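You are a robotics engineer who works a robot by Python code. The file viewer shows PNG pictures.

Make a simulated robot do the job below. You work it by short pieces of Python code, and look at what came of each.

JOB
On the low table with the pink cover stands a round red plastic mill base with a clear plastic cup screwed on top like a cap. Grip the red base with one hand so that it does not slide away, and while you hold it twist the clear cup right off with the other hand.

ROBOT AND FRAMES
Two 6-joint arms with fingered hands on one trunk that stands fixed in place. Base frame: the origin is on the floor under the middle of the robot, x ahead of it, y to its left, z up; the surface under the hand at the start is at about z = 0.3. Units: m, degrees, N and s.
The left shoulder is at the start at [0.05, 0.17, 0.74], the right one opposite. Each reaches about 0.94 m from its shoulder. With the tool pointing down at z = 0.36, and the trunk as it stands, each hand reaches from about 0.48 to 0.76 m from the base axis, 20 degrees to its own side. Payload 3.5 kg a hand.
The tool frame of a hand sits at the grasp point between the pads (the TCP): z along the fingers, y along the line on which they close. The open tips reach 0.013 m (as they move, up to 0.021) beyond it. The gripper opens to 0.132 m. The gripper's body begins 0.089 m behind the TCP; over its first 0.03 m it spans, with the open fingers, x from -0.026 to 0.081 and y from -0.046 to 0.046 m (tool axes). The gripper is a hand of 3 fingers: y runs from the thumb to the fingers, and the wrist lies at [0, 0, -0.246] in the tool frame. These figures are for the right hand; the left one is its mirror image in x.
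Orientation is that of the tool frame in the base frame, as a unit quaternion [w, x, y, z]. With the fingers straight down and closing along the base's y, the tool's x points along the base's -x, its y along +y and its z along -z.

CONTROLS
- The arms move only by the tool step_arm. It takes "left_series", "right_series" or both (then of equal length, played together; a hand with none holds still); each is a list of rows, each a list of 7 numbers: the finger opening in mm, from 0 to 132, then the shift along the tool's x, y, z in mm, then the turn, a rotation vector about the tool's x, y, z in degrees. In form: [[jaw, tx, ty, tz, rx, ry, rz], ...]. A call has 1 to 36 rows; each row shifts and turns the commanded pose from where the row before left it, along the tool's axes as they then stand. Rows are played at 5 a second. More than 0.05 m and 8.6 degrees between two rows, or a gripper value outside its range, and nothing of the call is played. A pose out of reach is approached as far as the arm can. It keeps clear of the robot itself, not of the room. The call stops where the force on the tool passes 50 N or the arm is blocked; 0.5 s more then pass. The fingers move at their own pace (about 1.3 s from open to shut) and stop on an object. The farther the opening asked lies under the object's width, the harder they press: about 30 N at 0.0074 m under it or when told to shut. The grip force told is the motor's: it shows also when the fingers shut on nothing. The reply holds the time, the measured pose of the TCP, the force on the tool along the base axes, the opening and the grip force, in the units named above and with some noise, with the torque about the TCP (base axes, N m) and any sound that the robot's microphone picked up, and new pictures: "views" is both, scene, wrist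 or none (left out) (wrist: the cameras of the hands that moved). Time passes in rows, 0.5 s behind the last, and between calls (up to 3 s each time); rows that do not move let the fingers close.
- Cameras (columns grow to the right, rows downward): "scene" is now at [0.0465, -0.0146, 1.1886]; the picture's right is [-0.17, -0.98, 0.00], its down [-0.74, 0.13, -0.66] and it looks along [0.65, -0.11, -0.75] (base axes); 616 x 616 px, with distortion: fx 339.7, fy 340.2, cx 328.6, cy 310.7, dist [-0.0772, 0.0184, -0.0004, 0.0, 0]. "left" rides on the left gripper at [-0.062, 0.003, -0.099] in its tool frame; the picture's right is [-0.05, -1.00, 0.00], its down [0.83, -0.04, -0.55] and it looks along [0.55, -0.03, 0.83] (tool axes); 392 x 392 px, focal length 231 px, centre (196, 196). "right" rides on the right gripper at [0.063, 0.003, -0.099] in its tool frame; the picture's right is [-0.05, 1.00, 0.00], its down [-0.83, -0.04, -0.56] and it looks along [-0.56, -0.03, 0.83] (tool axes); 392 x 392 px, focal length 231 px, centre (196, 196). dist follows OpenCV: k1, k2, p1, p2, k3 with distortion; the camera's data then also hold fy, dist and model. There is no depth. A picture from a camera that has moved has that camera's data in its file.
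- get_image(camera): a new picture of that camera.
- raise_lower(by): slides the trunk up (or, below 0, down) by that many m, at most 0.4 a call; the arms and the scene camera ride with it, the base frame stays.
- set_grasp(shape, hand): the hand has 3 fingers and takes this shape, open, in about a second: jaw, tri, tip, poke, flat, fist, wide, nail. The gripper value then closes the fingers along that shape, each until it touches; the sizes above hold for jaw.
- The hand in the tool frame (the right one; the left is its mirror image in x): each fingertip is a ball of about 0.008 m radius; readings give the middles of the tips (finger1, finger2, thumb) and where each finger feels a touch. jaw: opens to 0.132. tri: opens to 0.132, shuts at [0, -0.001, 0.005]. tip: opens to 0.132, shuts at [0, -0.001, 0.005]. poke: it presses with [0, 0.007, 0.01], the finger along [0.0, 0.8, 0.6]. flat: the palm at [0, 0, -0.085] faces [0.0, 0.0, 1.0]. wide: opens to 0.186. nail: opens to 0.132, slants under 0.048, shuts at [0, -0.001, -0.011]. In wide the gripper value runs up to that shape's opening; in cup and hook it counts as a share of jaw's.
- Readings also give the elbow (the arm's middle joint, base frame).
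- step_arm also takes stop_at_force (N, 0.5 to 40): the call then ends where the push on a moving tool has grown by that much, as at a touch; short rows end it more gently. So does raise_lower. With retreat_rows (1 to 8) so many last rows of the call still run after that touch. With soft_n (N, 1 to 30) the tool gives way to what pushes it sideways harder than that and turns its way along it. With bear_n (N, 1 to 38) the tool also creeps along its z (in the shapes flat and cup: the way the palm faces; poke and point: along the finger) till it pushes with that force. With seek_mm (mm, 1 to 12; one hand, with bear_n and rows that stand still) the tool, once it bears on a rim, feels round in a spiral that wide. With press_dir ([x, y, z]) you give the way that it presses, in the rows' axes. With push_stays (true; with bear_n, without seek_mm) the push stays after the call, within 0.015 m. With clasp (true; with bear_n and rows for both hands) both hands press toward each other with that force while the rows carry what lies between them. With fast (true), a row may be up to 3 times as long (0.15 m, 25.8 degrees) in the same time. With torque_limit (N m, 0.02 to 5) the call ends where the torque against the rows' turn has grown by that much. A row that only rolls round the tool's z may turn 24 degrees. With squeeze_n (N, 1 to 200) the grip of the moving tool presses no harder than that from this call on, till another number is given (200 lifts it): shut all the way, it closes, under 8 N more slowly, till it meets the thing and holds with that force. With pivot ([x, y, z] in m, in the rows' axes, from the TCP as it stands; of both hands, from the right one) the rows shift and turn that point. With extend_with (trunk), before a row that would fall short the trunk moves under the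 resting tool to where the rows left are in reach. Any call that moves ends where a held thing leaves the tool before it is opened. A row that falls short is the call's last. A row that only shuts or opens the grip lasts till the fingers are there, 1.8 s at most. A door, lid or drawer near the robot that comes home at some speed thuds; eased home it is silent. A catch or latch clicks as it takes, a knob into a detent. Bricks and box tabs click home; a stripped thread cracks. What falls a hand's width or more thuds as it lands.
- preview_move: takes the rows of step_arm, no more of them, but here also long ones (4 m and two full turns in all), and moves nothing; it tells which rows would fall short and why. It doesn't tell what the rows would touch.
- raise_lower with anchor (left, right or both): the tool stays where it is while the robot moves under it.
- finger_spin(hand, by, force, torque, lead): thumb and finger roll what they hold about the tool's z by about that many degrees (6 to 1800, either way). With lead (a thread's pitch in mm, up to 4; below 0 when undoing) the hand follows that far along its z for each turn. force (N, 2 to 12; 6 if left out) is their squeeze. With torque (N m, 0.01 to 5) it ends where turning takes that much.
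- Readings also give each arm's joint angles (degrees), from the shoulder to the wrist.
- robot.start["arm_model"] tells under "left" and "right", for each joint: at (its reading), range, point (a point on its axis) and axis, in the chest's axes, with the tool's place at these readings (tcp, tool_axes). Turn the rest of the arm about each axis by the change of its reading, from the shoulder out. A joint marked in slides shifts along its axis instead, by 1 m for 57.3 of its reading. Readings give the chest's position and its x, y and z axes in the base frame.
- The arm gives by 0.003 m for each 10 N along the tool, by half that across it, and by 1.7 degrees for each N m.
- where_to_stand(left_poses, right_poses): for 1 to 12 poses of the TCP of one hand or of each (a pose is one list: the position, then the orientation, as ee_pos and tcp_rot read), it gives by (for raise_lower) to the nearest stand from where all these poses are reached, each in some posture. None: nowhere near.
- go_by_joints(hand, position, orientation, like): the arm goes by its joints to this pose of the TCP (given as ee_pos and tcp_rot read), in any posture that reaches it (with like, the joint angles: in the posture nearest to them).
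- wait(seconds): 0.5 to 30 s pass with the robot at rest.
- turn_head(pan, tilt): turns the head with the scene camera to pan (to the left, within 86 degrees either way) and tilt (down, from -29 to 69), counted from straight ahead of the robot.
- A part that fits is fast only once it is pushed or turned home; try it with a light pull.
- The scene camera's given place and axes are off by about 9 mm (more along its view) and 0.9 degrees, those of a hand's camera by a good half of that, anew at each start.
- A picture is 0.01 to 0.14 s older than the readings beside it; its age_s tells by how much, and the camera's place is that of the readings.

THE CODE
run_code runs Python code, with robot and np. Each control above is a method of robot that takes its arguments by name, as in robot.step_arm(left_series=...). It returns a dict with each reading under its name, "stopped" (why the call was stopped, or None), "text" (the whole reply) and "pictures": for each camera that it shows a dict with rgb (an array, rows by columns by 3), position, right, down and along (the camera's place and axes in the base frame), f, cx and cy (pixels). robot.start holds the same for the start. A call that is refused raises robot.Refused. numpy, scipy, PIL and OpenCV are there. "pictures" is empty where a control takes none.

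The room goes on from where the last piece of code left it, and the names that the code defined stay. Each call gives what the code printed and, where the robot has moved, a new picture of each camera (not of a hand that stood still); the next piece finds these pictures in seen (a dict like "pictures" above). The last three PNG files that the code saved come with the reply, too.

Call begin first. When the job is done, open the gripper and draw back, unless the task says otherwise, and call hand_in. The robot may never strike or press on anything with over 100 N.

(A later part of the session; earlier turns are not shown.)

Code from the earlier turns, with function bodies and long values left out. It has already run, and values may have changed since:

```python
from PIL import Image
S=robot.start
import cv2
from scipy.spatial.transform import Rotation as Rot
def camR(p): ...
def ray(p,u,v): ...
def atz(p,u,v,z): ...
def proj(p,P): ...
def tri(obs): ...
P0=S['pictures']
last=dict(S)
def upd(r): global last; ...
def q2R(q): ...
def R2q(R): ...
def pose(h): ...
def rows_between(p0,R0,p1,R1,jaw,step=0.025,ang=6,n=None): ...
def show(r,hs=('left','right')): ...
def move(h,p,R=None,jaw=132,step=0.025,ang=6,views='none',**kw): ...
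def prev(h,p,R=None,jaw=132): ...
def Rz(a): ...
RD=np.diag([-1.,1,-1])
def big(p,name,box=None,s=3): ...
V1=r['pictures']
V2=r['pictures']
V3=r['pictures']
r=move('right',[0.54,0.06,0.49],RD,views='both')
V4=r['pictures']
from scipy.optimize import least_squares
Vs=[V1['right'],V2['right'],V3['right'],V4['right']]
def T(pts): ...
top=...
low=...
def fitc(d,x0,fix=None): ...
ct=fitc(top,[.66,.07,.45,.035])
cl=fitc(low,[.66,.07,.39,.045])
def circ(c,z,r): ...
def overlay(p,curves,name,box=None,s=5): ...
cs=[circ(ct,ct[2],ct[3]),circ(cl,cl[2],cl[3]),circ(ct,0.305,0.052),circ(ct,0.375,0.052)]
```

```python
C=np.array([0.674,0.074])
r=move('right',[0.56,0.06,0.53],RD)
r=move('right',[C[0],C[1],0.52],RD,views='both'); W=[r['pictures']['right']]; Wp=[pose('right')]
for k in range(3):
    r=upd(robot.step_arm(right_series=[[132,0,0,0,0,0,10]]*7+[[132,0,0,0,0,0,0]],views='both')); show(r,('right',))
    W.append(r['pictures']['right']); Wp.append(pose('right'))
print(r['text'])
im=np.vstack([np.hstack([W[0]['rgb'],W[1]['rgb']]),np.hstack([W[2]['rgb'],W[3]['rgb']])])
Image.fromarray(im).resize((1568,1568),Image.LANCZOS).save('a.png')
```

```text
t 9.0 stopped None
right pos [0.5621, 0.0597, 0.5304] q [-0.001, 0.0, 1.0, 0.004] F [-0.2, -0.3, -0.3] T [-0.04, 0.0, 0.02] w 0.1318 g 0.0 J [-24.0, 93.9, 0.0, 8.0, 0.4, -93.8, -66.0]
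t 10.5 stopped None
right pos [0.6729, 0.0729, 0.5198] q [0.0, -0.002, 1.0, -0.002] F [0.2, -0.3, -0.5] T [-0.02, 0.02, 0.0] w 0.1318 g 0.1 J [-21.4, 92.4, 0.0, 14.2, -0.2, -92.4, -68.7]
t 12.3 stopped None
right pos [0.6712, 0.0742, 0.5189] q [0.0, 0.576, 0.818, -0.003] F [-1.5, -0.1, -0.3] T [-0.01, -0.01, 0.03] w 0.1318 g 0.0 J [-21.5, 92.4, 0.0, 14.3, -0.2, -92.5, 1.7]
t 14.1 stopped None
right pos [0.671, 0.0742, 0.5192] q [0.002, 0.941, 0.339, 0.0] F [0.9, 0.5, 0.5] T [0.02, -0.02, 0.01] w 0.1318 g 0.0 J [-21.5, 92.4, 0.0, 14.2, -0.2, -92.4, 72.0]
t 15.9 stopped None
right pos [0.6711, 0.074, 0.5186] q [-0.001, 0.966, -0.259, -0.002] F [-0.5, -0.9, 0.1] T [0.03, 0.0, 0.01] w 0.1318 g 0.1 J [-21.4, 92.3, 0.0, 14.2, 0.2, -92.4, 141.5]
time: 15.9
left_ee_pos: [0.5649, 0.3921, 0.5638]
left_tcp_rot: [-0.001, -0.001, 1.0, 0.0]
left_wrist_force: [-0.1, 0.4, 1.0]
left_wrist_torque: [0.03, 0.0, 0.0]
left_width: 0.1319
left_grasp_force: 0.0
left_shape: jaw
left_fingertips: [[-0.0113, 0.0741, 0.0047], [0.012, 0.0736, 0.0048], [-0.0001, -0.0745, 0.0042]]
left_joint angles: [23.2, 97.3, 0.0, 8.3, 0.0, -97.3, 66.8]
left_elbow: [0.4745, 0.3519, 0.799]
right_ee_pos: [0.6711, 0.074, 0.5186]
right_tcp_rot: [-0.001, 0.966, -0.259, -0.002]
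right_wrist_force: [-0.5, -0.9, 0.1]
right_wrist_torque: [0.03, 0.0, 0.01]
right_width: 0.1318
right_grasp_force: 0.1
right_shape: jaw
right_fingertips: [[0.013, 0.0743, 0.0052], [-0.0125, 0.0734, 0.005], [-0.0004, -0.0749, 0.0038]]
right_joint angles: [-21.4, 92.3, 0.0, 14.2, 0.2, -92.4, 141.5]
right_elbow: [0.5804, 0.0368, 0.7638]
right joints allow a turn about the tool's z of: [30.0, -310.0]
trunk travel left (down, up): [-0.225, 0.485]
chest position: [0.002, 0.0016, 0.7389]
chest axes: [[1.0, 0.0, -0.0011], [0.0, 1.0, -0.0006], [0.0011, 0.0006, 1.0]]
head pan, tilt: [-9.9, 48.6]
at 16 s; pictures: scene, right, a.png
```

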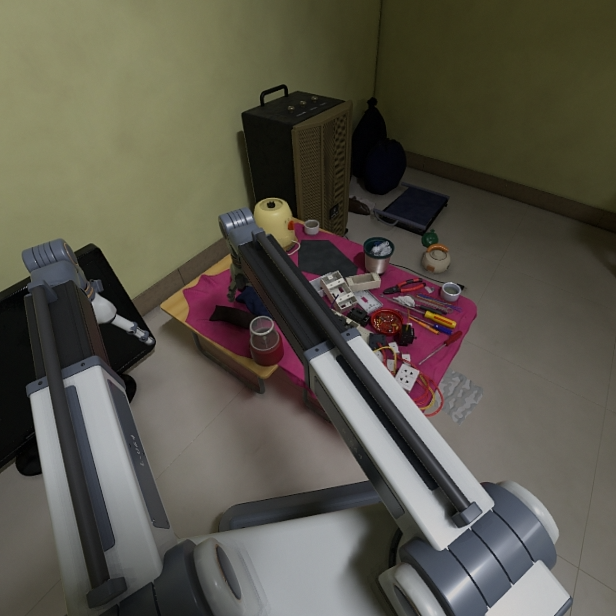

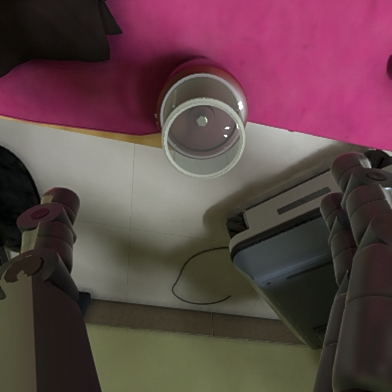

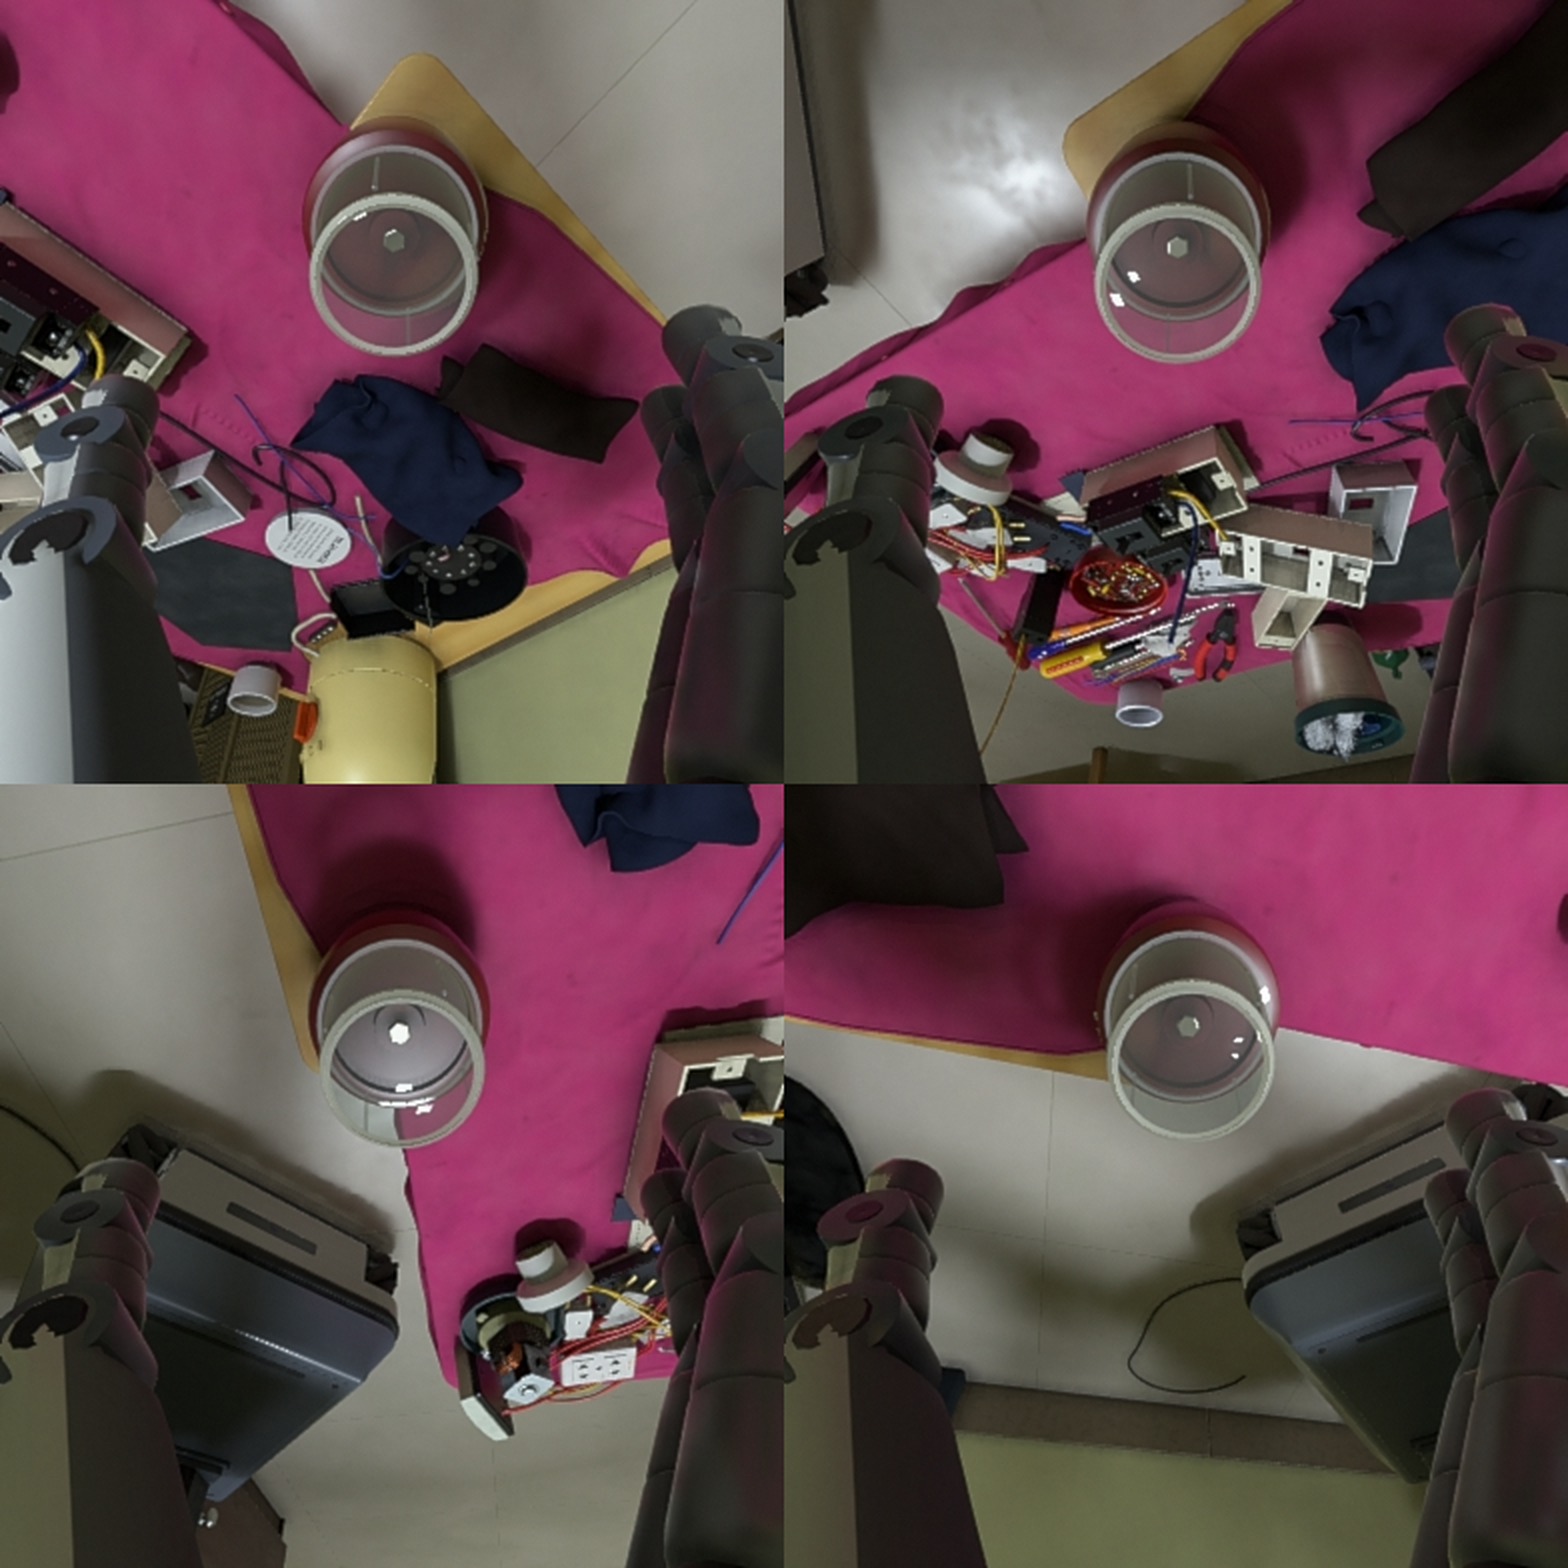

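```python
cams=Vs+W
def corr(p,x):
    R=camR(p); q=dict(p)
    R2=Rot.from_rotvec(x[3:6]).as_matrix()@R
    q['position']=np.array(p['position'])+R.T@x[:3]; q['right'],q['down'],q['along']=R2
    return q
def v(i,u,w): return (i,u/3,w/3)
def m(u,w): 
    i=4+(u>784)+2*(w>784); return (i,(u%784)/2,(w%784)/2)
feats={'nut':[v(1,829,320),v(2,514,283),v(3,647,704),m(394,240),m(1177,246),m(399,1034),m(1189,1026)],
'b1':[v(0,936,655),v(2,897,537),v(3,950,803),m(638,401)],'b2':[v(0,895,727),v(2,850,631),v(3,905,874),m(601,462)],
'bl':[v(0,526,706),v(1,608,607),v(2,398,606),v(3,490,858),m(294,444)],
'b3':[v(2,670,454),m(484,344),m(1366,163),m(1002,903),v(1,880,471)],
'b4':[v(2,611,474),m(443,355),m(1357,213),m(1028,850),v(1,822,490)]}
ring=[v(i,*p) for i in top for p in top[i]]+[m(*p) for p in [(309,277),(479,275),(393,194),(393,356),(1093,283),(1262,283),(1177,202),(1177,363),(319,1068),(486,1068),(402,989),(402,1149),(1108,1058),(1277,1058),(1192,979),(1192,1139)]]
X0=[tri([(cams[i],a,b) for i,a,b in o])[0] for o in feats.values()]
def res(x):
    cc=[corr(p,x[:6]) for p in cams]; out=list(x[:3]/0.004)+list(x[3:6]/0.008)
    for k,o in enumerate(feats.values()):
        for i,a,b in o: out+=list(proj(cc[i],x[10+3*k:13+3*k])[0]-[a,b])
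    for i,a,b in ring: out.append((np.linalg.norm(atz(cc[i],a,b,x[8])[:2]-x[6:8])-x[9])*1000)
    return out
s=least_squares(res,np.r_[np.zeros(6),ct,np.ravel(X0)],x_scale=0.01)
calR=s.x[:6]; print(calR,s.x[6:10]); print(dict(zip(feats,s.x[10:].reshape(-1,3)))); print(np.std(s.fun))
# arm model
AM=S['arm_model']
def fk(h,q):
    M=AM[h]; p=np.array(M['tcp'],float); R=np.array(M['tool_axes'],float).T
    for j in range(6,-1,-1):
        a=np.array(M['axis'][j],float); d=q[j]-M['at'][j]
        if np.linalg.norm(a)<.5: continue
        if M['slides'][j]: p=p+a*d/57.3
        else:
            Q=Rot.from_rotvec(a/np.linalg.norm(a)*np.radians(d)).as_matrix(); o=np.array(M['point'][j]); p=o+Q@(p-o); R=Q@R
    return p,R
def ik(h,p,R,q0,cz=None):
    ch=np.array(last['chest position'],float)
    if cz: ch[2]=cz
    def f(x):
        a,B=fk(h,x); return np.r_[(a+ch-p)*1000,np.degrees(Rot.from_matrix(B.T@R).as_rotvec()),x[2]]
    s=least_squares(f,np.array(q0,float)); return s.x,np.abs(s.fun).max()
def RL(a,tilt=0):
    a=np.radians(a);t=np.radians(tilt); z=np.array([np.cos(a)*np.cos(t),np.sin(a)*np.cos(t),-np.sin(t)]); y=np.array([-np.sin(a),np.cos(a),0]); return np.c_[np.cross(y,z),y,z]
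for a in (-30,-45,-55):
  for back in (0,0.12):
    R=RL(a); p=np.array([.674,.074,.34])-R[:,2]*back
    print(a,back,ik('left',p,R,[10,50,0,8,120,-60,-100]),ik('left',p,R,[10,50,0,8,-60,60,60]))
R=RL(-45); prev('left',np.array([.674,.074,.40])-R[:,2]*.13,R)
```

```text
[-0.0025 -0.0038 -0.0027  0.0014  0.0037 -0.0025] [0.6699 0.0712 0.4405 0.0341]
{'nut': array([0.6694, 0.0716, 0.3822]), 'b1': array([0.8273, 0.2599, 0.3111]), 'b2': array([0.8858, 0.24  , 0.3193]), 'bl': array([ 0.8454, -0.0222,  0.3267]), 'b3': array([0.7694, 0.1327, 0.3129]), 'b4': array([0.7807, 0.1037, 0.3077])}
0.7587181764412637
-30 0 (array([  3.5894,  45.6729,  -0.    ,   8.7468, 136.4245, -53.3832,
       -60.4077]), np.float64(1.4810375148499588e-10)) (array([  3.5964,  45.6723,  -0.    ,   8.749 , -43.5802,  53.3896,
       119.5948]), np.float64(2.7755575615628914e-13))
-30 0.12 (array([ 15.6863,  38.3705,   0.    ,   5.1705, 127.4058, -64.2624,
       -60.4091]), np.float64(1.8701706849810762e-10)) (array([ 15.6943,  38.3712,  -0.    ,   5.173 , -52.5999,  64.2684,
       119.5939]), np.float64(1.1102230246251565e-13))
-45 0 (array([  9.7092,  48.6363,  -0.    ,  10.6351, 115.0412, -64.2812,
       -47.1002]), np.float64(1.3763989947790378e-10)) (array([  9.7145,  48.6378,   0.    ,  10.6376, -64.9615,  64.2867,
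       132.9021]), np.float64(1.3877787807814457e-13))
-45 0.12 (array([ 23.9728,  44.808 ,   0.    ,   8.25  , 105.2316, -75.3309,
       -47.1013]), np.float64(5.960787419212465e-10)) (array([ 23.9771,  44.8106,  -0.    ,   8.2527, -74.7701,  75.3357,
       132.9015]), np.float64(1.1102230246251565e-13))
-55 0 (array([ 12.2309,  50.876 ,  -0.    ,  12.2802, 104.8152, -72.5146,
       -41.3484]), np.float64(1.1102230246251565e-13)) (array([ 12.2346,  50.8782,  -0.    ,  12.2829, -75.1859,  72.5193,
       138.6539]), np.float64(8.326672684688674e-13))
-55 0.12 (array([ 26.1718,  48.9262,  -0.    ,  10.8356,  95.8093, -83.3434,
       -41.3492]), np.float64(2.220446049250313e-13)) (array([ 26.1741,  48.9291,  -0.    ,  10.8384, -84.1905,  83.3474,
       138.6536]), np.float64(7.771561172376096e-13))
every row is in reach
left fingertips at the last pose, as now bent (base frame): [[0.637, 0.213, 0.413], [0.637, 0.213, 0.389], [0.531, 0.108, 0.401]]
at 16 s; pictures: scene
```

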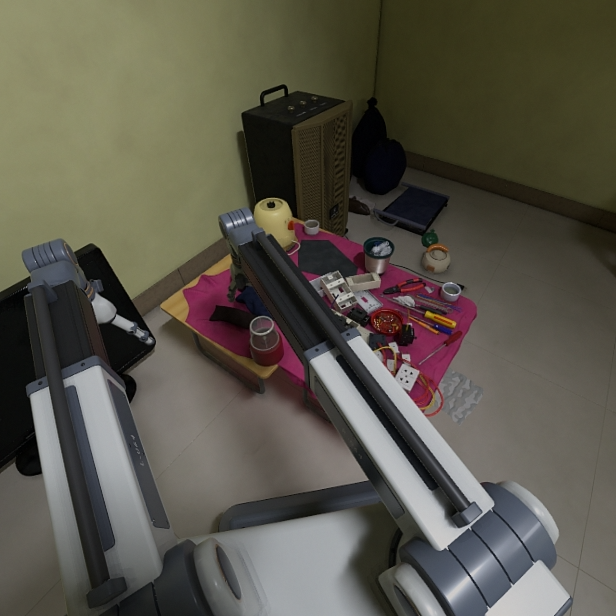

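```python
C=np.array([0.670,0.0713])
RLh=RL(-45); dL=RLh[:,2]
r=move('left',np.r_[C,0.40]-dL*0.14,RLh,step=0.02,ang=5,views='both')
L1=r['pictures']; big(L1['left'],'a.png')
print(r['text'])
```

```text
t 21.1 stopped None
left pos [0.569, 0.1694, 0.3999] q [0.655, 0.271, 0.651, -0.27] F [0.5, -0.1, 0.3] T [-0.02, -0.02, 0.0] w 0.1319 g 0.1 J [26.5, 48.6, 0.0, 5.4, 102.7, -76.4, -43.2]
time: 21.1
left_ee_pos: [0.569, 0.1694, 0.3999]
left_tcp_rot: [0.655, 0.271, 0.651, -0.27]
left_wrist_force: [0.5, -0.1, 0.3]
left_wrist_torque: [-0.02, -0.02, 0.0]
left_width: 0.1319
left_grasp_force: 0.1
left_shape: jaw
left_fingertips: [[-0.0113, 0.0741, 0.0047], [0.012, 0.0736, 0.0048], [-0.0001, -0.0745, 0.0042]]
left_joint angles: [26.5, 48.6, 0.0, 5.4, 102.7, -76.4, -43.2]
left_elbow: [0.3292, 0.3115, 0.4639]
right_ee_pos: [0.6711, 0.0739, 0.5191]
right_tcp_rot: [-0.001, 0.966, -0.257, -0.002]
right_wrist_force: [0.4, -0.2, 0.1]
right_wrist_torque: [0.01, -0.02, -0.01]
right_width: 0.1318
right_grasp_force: 0.1
right_shape: jaw
right_fingertips: [[0.013, 0.0743, 0.0052], [-0.0125, 0.0734, 0.005], [-0.0004, -0.0749, 0.0038]]
right_joint angles: [-21.4, 92.4, 0.0, 14.2, 0.1, -92.4, 141.3]
right_elbow: [0.5806, 0.0374, 0.7642]
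left joints allow a turn about the tool's z of: [130.0, -210.0]
trunk travel left (down, up): [-0.225, 0.485]
chest position: [0.0019, 0.0015, 0.739]
chest axes: [[1.0, 0.0, -0.0009], [0.0, 1.0, -0.0005], [0.0009, 0.0005, 1.0]]
head pan, tilt: [-9.9, 48.6]
at 21 s; pictures: scene, left, a.png
```

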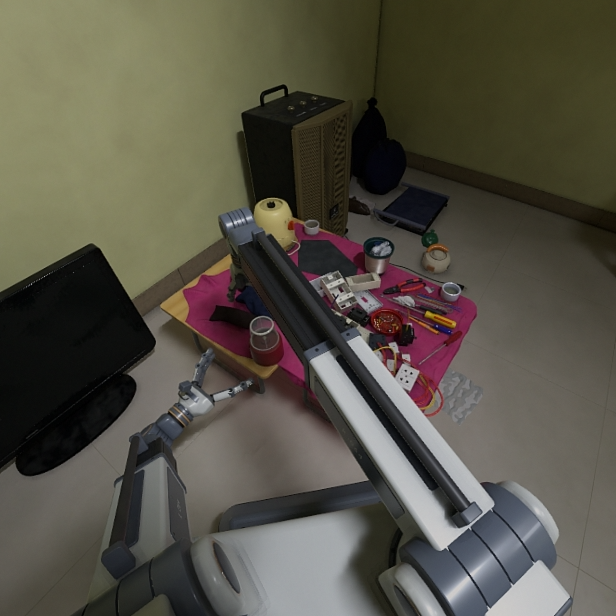

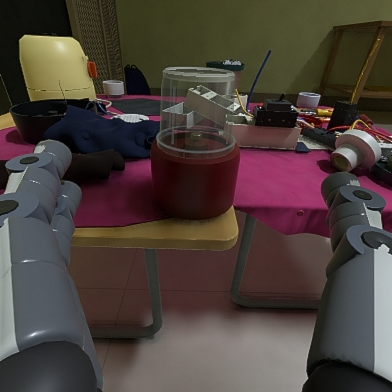

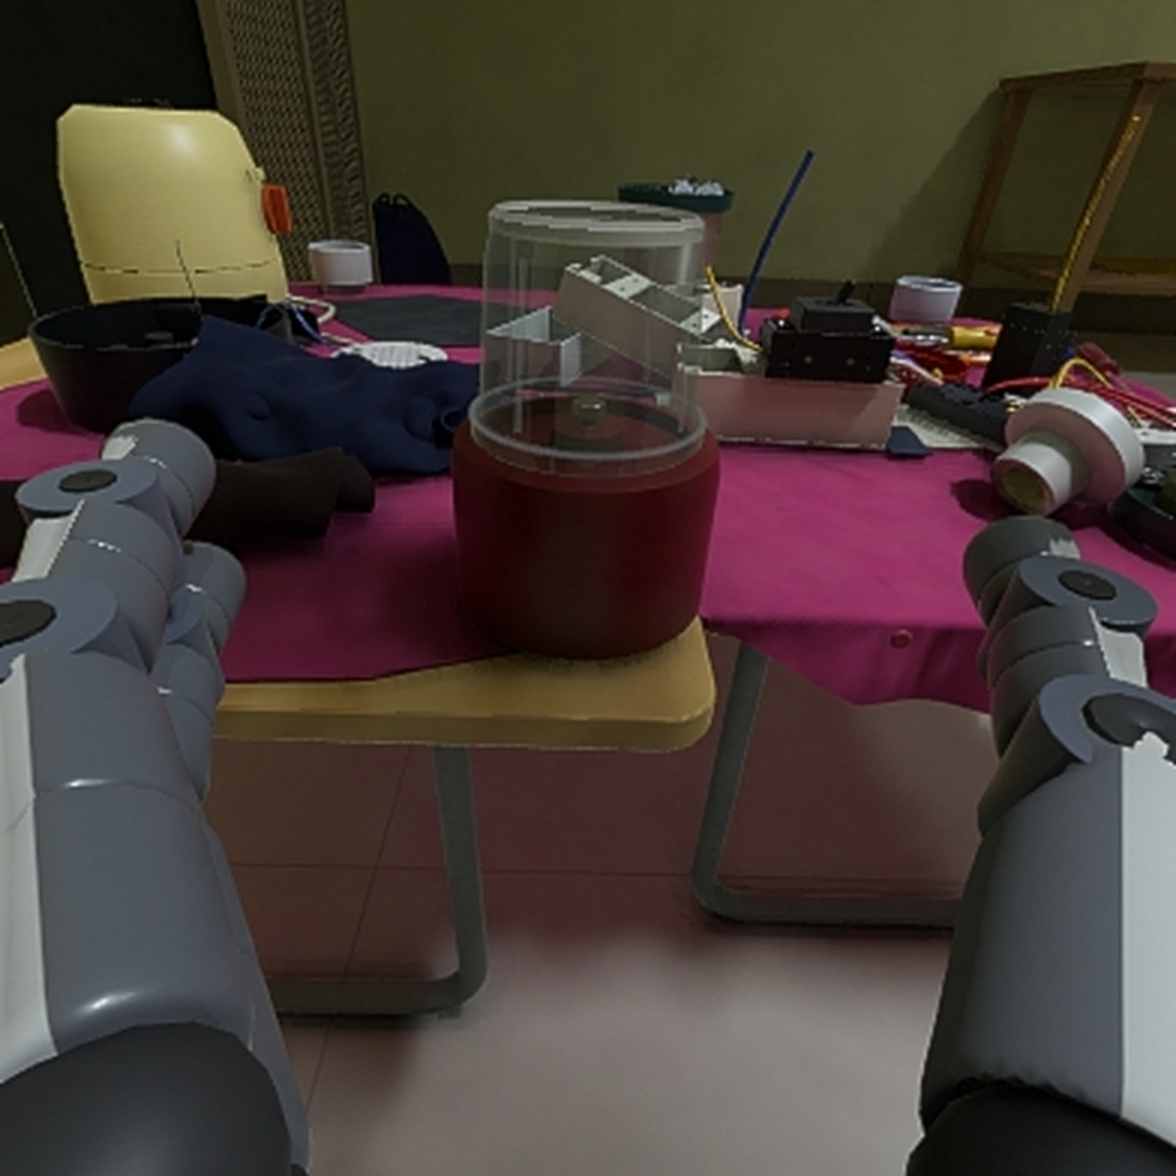

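```python
for u,w in [(75,425),(130,385)]: print(atz(L1['scene'],u,w,0))
cs=[circ(C,0.4405,0.034),circ(C,0.378,0.042),circ(C,0.303,0.046),circ(C,0.365,0.049)]
overlay(L1['left'],cs,'a.png',(130,50,260,260),6)
r=move('left',np.r_[C,0.345]-dL*0.125,RLh,step=0.015,views='both')
L2=r['pictures']; overlay(L2['left'],cs,'b.png',(100,0,300,220),5)
```

```text
[0.6804 0.8343 0.    ]
[0.8235 0.6561 0.    ]
t 22.3 stopped None
left pos [0.5816, 0.1593, 0.3462] q [0.653, 0.269, 0.654, -0.27] F [0.6, 0.1, -0.7] T [-0.01, 0.02, 0.02] w 0.1319 g 0.0 J [24.4, 45.0, 0.0, 7.8, 104.9, -75.5, -46.9]
at 22 s; pictures: scene, left, a.png, b.png
```

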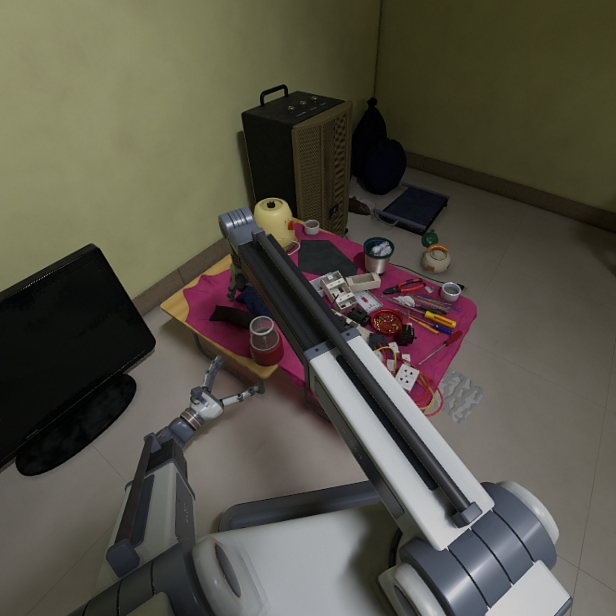

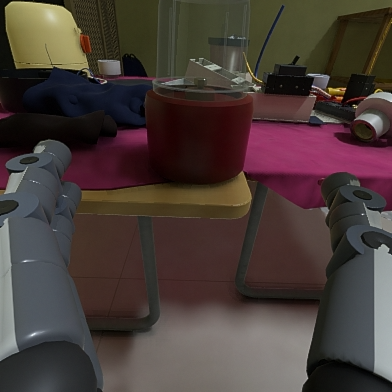

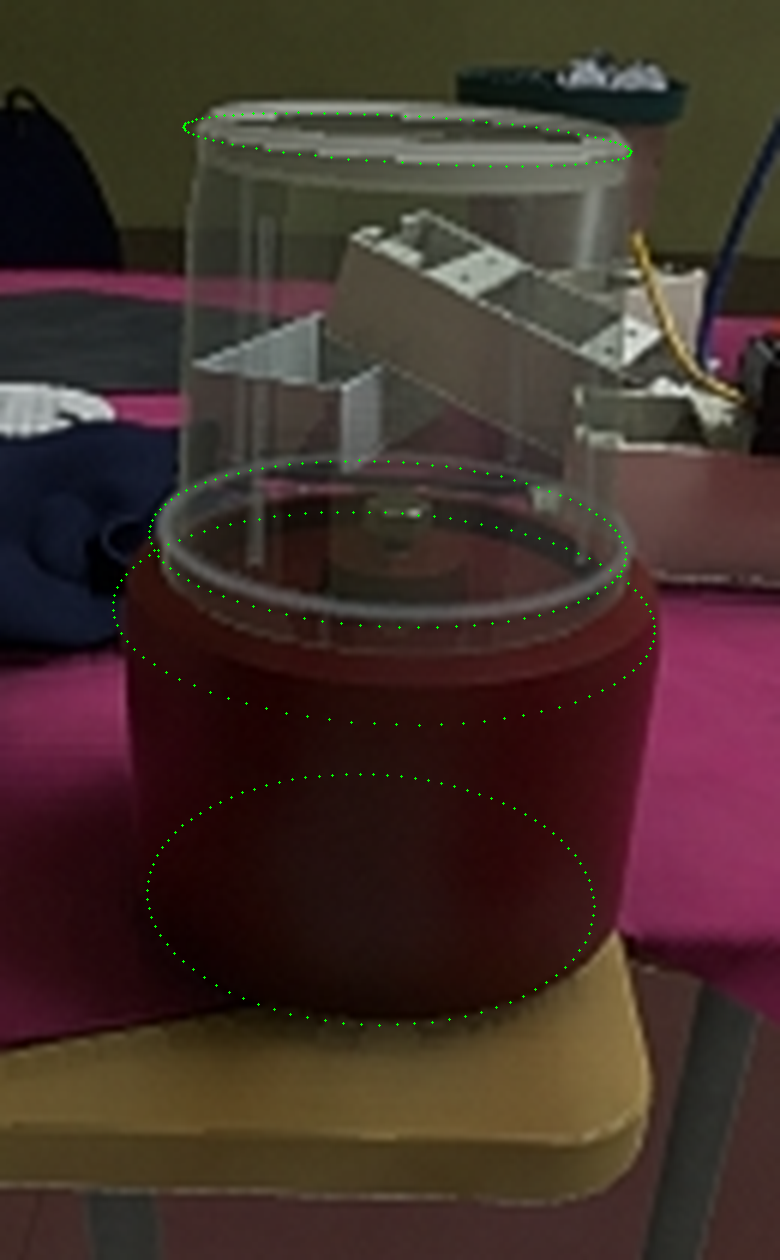

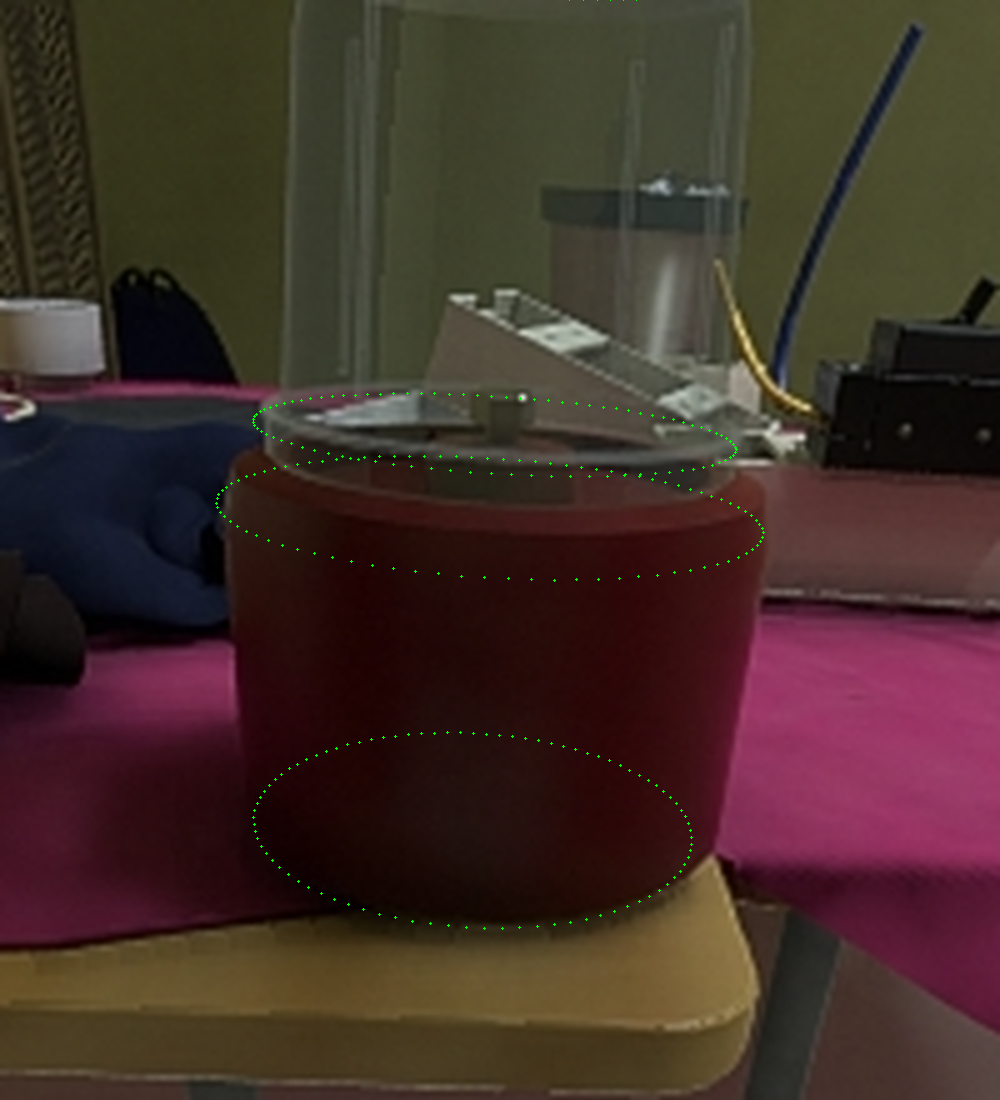

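```python
r=move('left',np.r_[C,0.342]-dL*0.05,RLh,step=0.01,stop_at_force=5)
if not r['stopped']:
    r=move('left',np.r_[C,0.342]+dL*0.003,RLh,step=0.006,stop_at_force=5,views='both')
L3=r['pictures']; RW=robot.get_image(camera='right'); print(RW.keys()); 
big(L3['left'],'a.png',s=2); big(RW['pictures']['right'],'b.png',s=3)
```

```text
t 25.7 stopped None
left pos [0.6347, 0.1056, 0.3422] q [0.651, 0.272, 0.654, -0.273] F [0.0, 0.9, 0.5] T [-0.01, -0.01, 0.05] w 0.1319 g 0.0 J [15.1, 47.1, 0.0, 9.3, 110.9, -68.8, -46.7]
t 28.2 stopped None
left pos [0.6731, 0.0687, 0.3421] q [0.654, 0.271, 0.652, -0.271] F [0.7, 0.0, 0.7] T [0.02, -0.01, 0.07] w 0.1319 g 0.1 J [9.3, 48.7, 0.0, 10.5, 115.6, -64.1, -47.4]
dict_keys(['stopped', 'text', 'taken', 'pictures'])
at 28 s; pictures: scene, left, a.png, b.png
```

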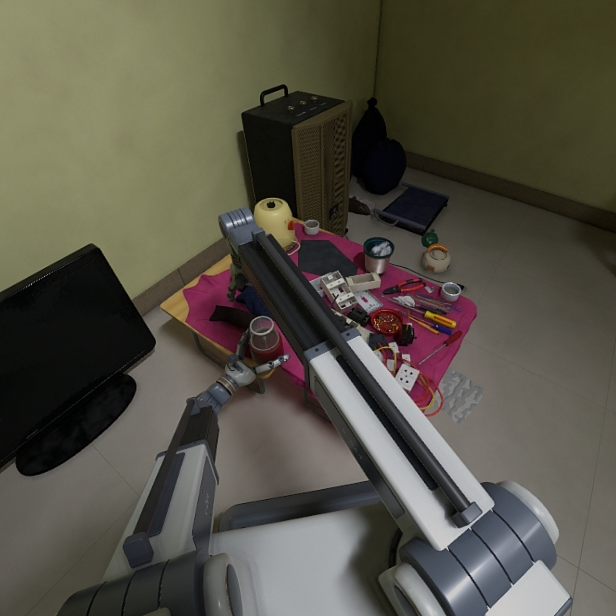

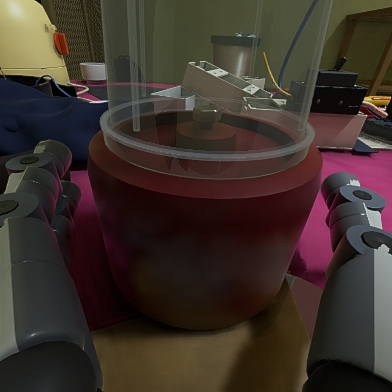

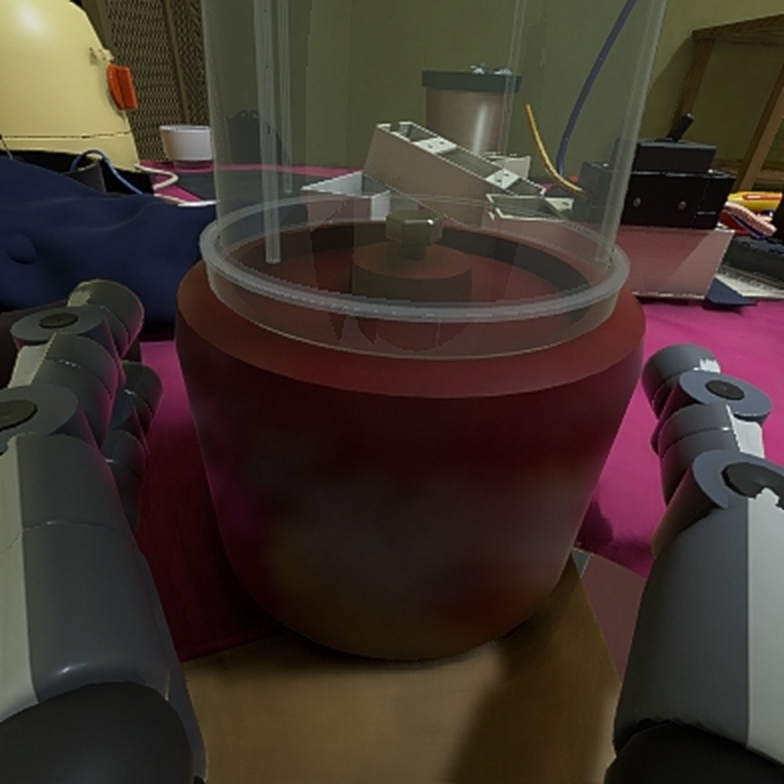

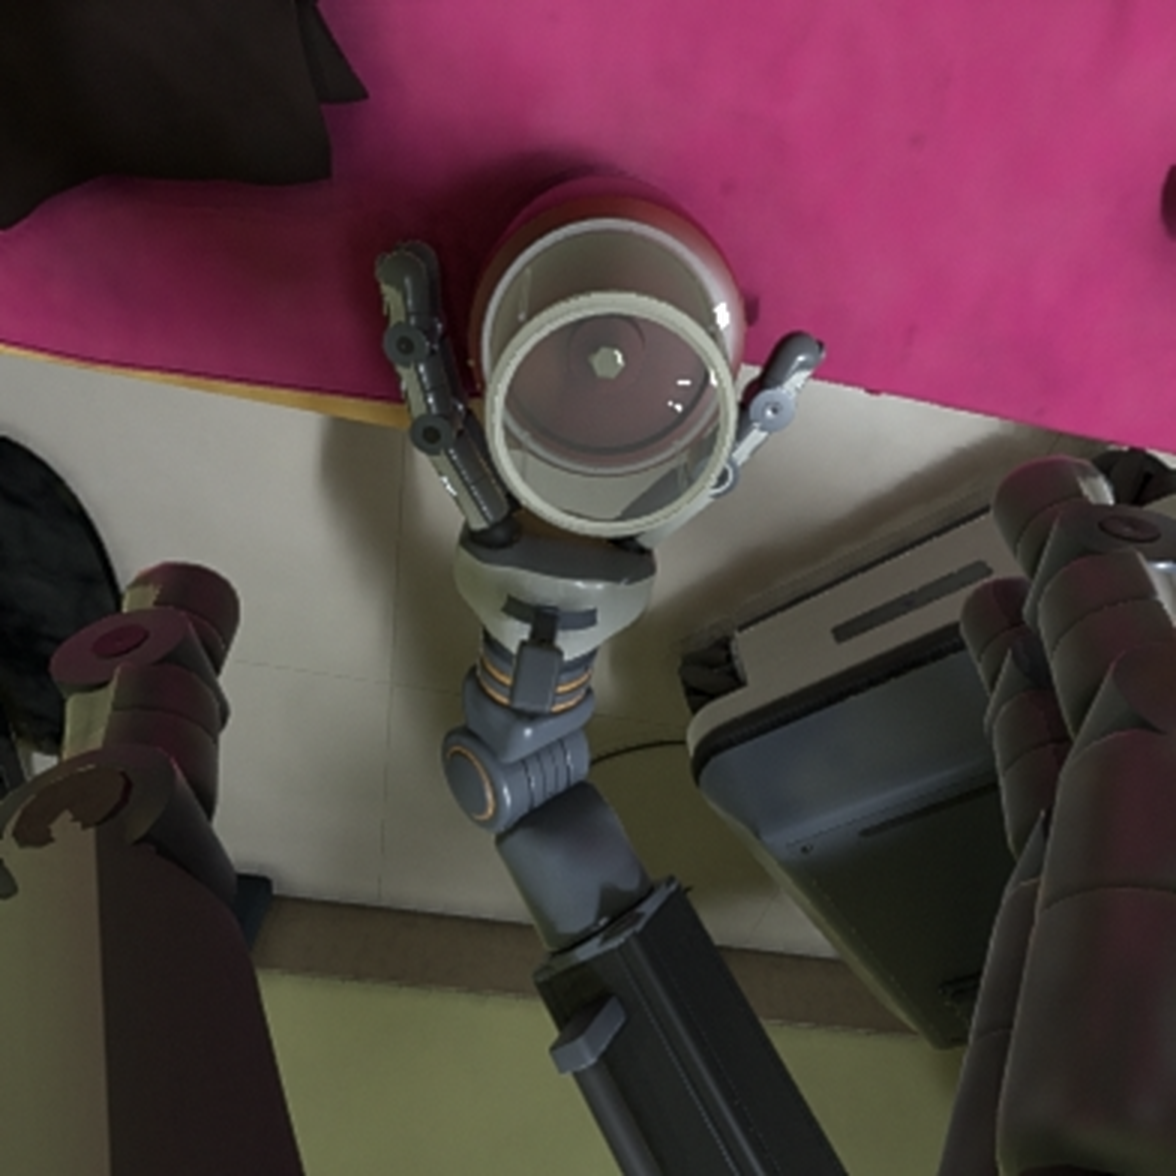

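```python
r=upd(robot.step_arm(left_series=[[120,0,0,2,0,0,0],[112,0,0,0,0,0,0],[112,0,0,0,0,0,0]])); show(r,('left',)); print(r['left_fingertips'])
r=upd(robot.step_arm(left_series=[[60,0,0,0,0,0,0]]*4,squeeze_n=7,views='both')); print(r['text'])
RW=robot.get_image(camera='right'); big(RW['pictures']['right'],'b.png',(100,40,300,240),s=5)
```

```text
t 29.6 stopped None
left pos [0.6736, 0.0684, 0.3422] q [0.655, 0.27, 0.652, -0.27] F [0.4, -0.2, 0.3] T [-0.02, -0.07, 0.01] w 0.109 g 0.0 J [9.1, 48.8, 0.0, 10.6, 115.7, -64.0, -47.4]
[[-0.0122, 0.0616, 0.0064], [0.0118, 0.0606, 0.0064], [0.0007, -0.0623, 0.0051]]
time: 31.2
left_ee_pos: [0.6739, 0.0684, 0.3422]
left_tcp_rot: [0.655, 0.27, 0.652, -0.27]
left_wrist_force: [1.1, 0.0, -0.2]
left_mean force: [0.36, -0.22, -0.15]
left_wrist_torque: [0.06, 0.04, 0.02]
left_width: 0.0927
left_grasp_force: 7.1
left_shape: jaw
left_fingertips: [[-0.0115, 0.0536, 0.0051], [0.0121, 0.0533, 0.0048], [0.0, -0.056, 0.0035]]
left_touch: [[-0.0116, 0.048, 0.0043], [0.0111, 0.049, 0.0049], [0.0004, -0.0506, -0.0018]]
left_joint angles: [9.1, 48.8, 0.0, 10.6, 115.7, -63.9, -47.4]
left_elbow: [0.4268, 0.2284, 0.4076]
right_ee_pos: [0.6712, 0.0739, 0.519]
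right_tcp_rot: [-0.001, 0.966, -0.257, -0.002]
right_wrist_force: [0.6, 0.8, -0.1]
right_mean force: [0.07, 0.07, 0.07]
right_wrist_torque: [0.0, 0.02, 0.01]
right_width: 0.1318
right_grasp_force: 0.1
right_shape: jaw
right_fingertips: [[0.013, 0.0743, 0.0052], [-0.0125, 0.0734, 0.005], [-0.0004, -0.0749, 0.0038]]
right_joint angles: [-21.4, 92.4, 0.0, 14.2, 0.1, -92.4, 141.3]
right_elbow: [0.5806, 0.0374, 0.7642]
left joints allow a turn about the tool's z of: [120.0, -220.0]
trunk travel left (down, up): [-0.225, 0.485]
chest position: [0.002, 0.0015, 0.7389]
chest axes: [[1.0, 0.0, -0.0011], [0.0, 1.0, -0.0004], [0.0011, 0.0004, 1.0]]
head pan, tilt: [-9.9, 48.6]
at 31 s; pictures: scene, left, b.png
```

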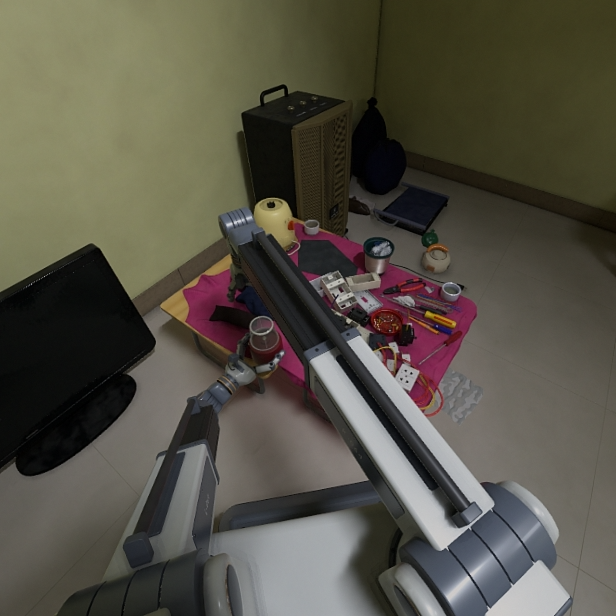

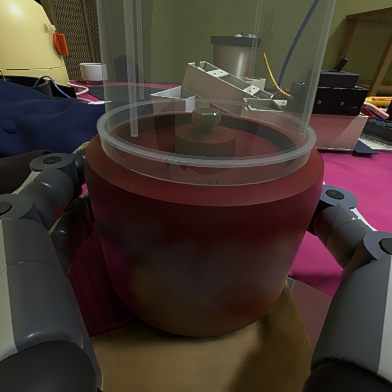

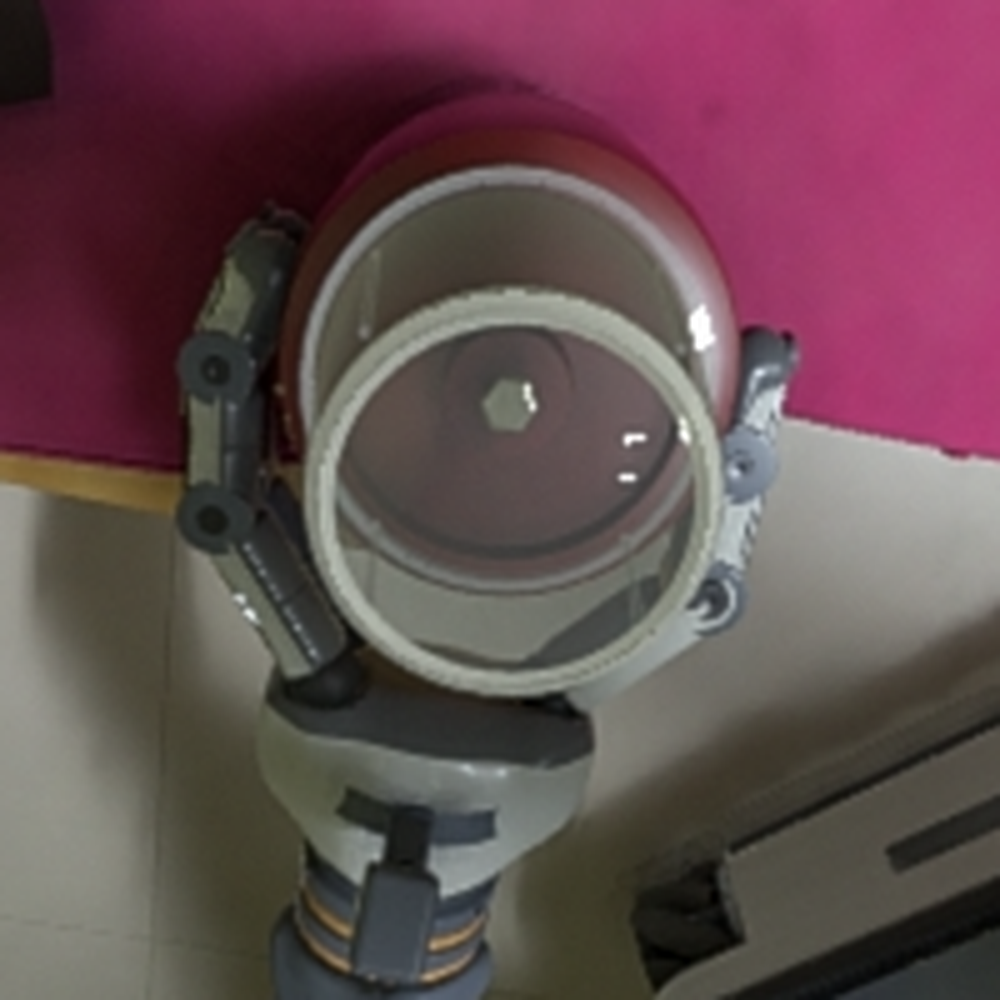

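```python
r=upd(robot.step_arm(left_series=[[0,0,0,0,0,0,0]]*4,squeeze_n=18)); show(r,('left',)); print(r['left_touch'])
r=upd(robot.step_arm(left_series=[[0,0,0,0,0,0,0]]*4,squeeze_n=200,views='both')); show(r,('left',)); print(r['left_touch'],r.get('left_mean force'))
L4=r['pictures']
RW=robot.get_image(camera='right'); pc=corr(RW['pictures']['right'],calR)
overlay(pc,[circ(C,0.4405,0.034),circ(C,0.378,0.042),circ(C,0.382,0.001)],'b.png',(130,40,280,200),7)
```

```text
t 32.2 stopped None
left pos [0.6736, 0.0682, 0.3422] q [0.654, 0.27, 0.653, -0.27] F [-0.2, -0.4, 0.1] T [-0.02, -0.02, -0.01] w 0.0913 g 17.5 J [9.1, 48.8, 0.0, 10.6, 115.7, -63.9, -47.4]
[[-0.0123, 0.0475, 0.0039], [0.0107, 0.0483, 0.0054], [-0.0004, -0.0499, -0.0018]]
t 33.1 stopped None
left pos [0.6736, 0.0683, 0.3422] q [0.655, 0.269, 0.652, -0.27] F [0.2, -0.2, -0.6] T [-0.01, 0.02, 0.04] w 0.0894 g 30.2 J [9.1, 48.8, 0.0, 10.6, 115.7, -64.0, -47.4]
[[-0.0115, 0.0488, 0.0041], [0.0114, 0.0478, 0.0056], [-0.0002, -0.0503, -0.0022]] [-0.13, -0.26, 0.18]
at 33 s; pictures: scene, left, b.png
```

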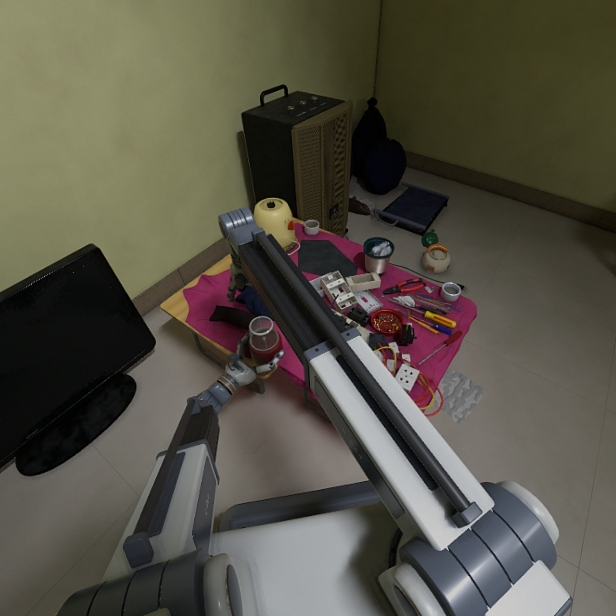

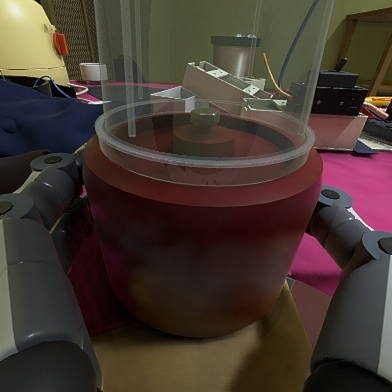

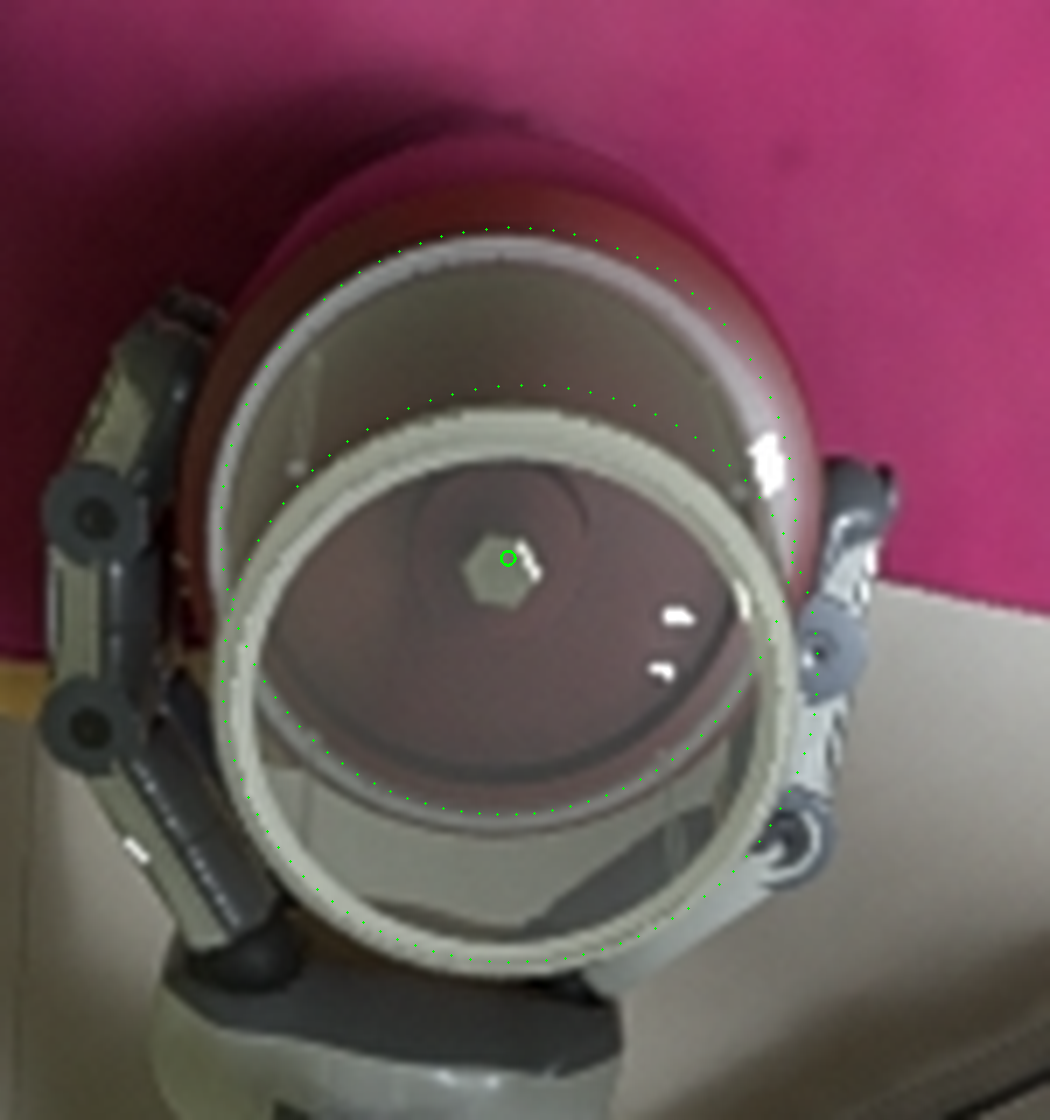

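```python
a=atz(pc,499/7+130,570/7+40,0.382); 
pts=[(215,690),(800,690),(508,403),(508,977)]
P=np.array([atz(pc,u/7+130,w/7+40,0.4405)[:2] for u,w in pts])
s=least_squares(lambda x:np.linalg.norm(P-x[:2],axis=1)-x[2],[.67,.07,.034]); print(a,s.x)
C2=(a[:2]+s.x[:2])/2; print(C2)
p0,R0=pose('right')
yaw=np.degrees(np.arctan2(R0[1,1],R0[0,1]))-90; print(yaw)
yawR=yaw-18
RR=Rz(yawR)@RD
r=move('right',np.r_[C2,0.475],RR,jaw=108,step=0.012,ang=5)
r=move('right',np.r_[C2,0.414],RR,jaw=108,step=0.008,stop_at_force=4,views='both')
print(r['text'])
LW=robot.get_image(camera='left'); big(LW['pictures']['left'],'a.png',s=2); big(r['pictures']['right'],'b.png',s=2)
```

```text
[0.6693 0.0733 0.382 ] [0.6691 0.0736 0.0339]
[0.6692 0.0735]
-209.7964880687049
t 34.4 stopped None
right pos [0.6689, 0.0729, 0.477] q [0.0, 0.912, -0.409, 0.004] F [0.1, -0.9, 0.1] T [-0.01, -0.03, 0.01] w 0.1054 g 0.0 J [-21.5, 88.7, 0.0, 14.0, -0.3, -88.3, 159.8]
t 37.3 stopped None
right pos [0.6714, 0.0733, 0.4132] q [0.002, 0.916, -0.402, 0.0] F [0.8, 0.1, -0.6] T [-0.03, 0.02, -0.05] w 0.1068 g 0.1 J [-21.5, 83.2, 0.0, 14.4, -0.2, -83.2, 158.9]
time: 37.3
left_ee_pos: [0.6736, 0.0683, 0.3422]
left_tcp_rot: [0.654, 0.27, 0.652, -0.271]
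left_wrist_force: [-0.8, -0.4, 0.4]
left_wrist_torque: [0.01, 0.01, 0.02]
left_width: 0.0894
left_grasp_force: 29.8
left_shape: jaw
left_fingertips: [[-0.0115, 0.0536, 0.0051], [0.0125, 0.0533, 0.0051], [0.0001, -0.0545, 0.004]]
left_touch: [[-0.0116, 0.0484, 0.0046], [0.0111, 0.0479, 0.0052], [-0.0001, -0.0503, -0.002]]
left_joint angles: [9.1, 48.8, 0.0, 10.6, 115.7, -63.9, -47.4]
left_elbow: [0.4268, 0.2284, 0.4076]
right_ee_pos: [0.6714, 0.0733, 0.4132]
right_tcp_rot: [0.002, 0.916, -0.402, 0.0]
right_wrist_force: [0.8, 0.1, -0.6]
right_wrist_torque: [-0.03, 0.02, -0.05]
right_width: 0.1068
right_grasp_force: 0.1
right_shape: jaw
right_fingertips: [[0.0115, 0.0623, 0.0044], [-0.0126, 0.0617, 0.0043], [0.0002, -0.0632, 0.0035]]
right_joint angles: [-21.5, 83.2, 0.0, 14.4, -0.2, -83.2, 158.9]
right_elbow: [0.5795, 0.0376, 0.6715]
right joints allow a turn about the tool's z of: [10.0, -330.0]
trunk travel left (down, up): [-0.225, 0.485]
chest position: [0.002, 0.0015, 0.739]
chest axes: [[1.0, 0.0, -0.001], [0.0, 1.0, -0.0003], [0.001, 0.0003, 1.0]]
head pan, tilt: [-9.9, 48.6]
at 37 s; pictures: scene, right, a.png, b.png
```

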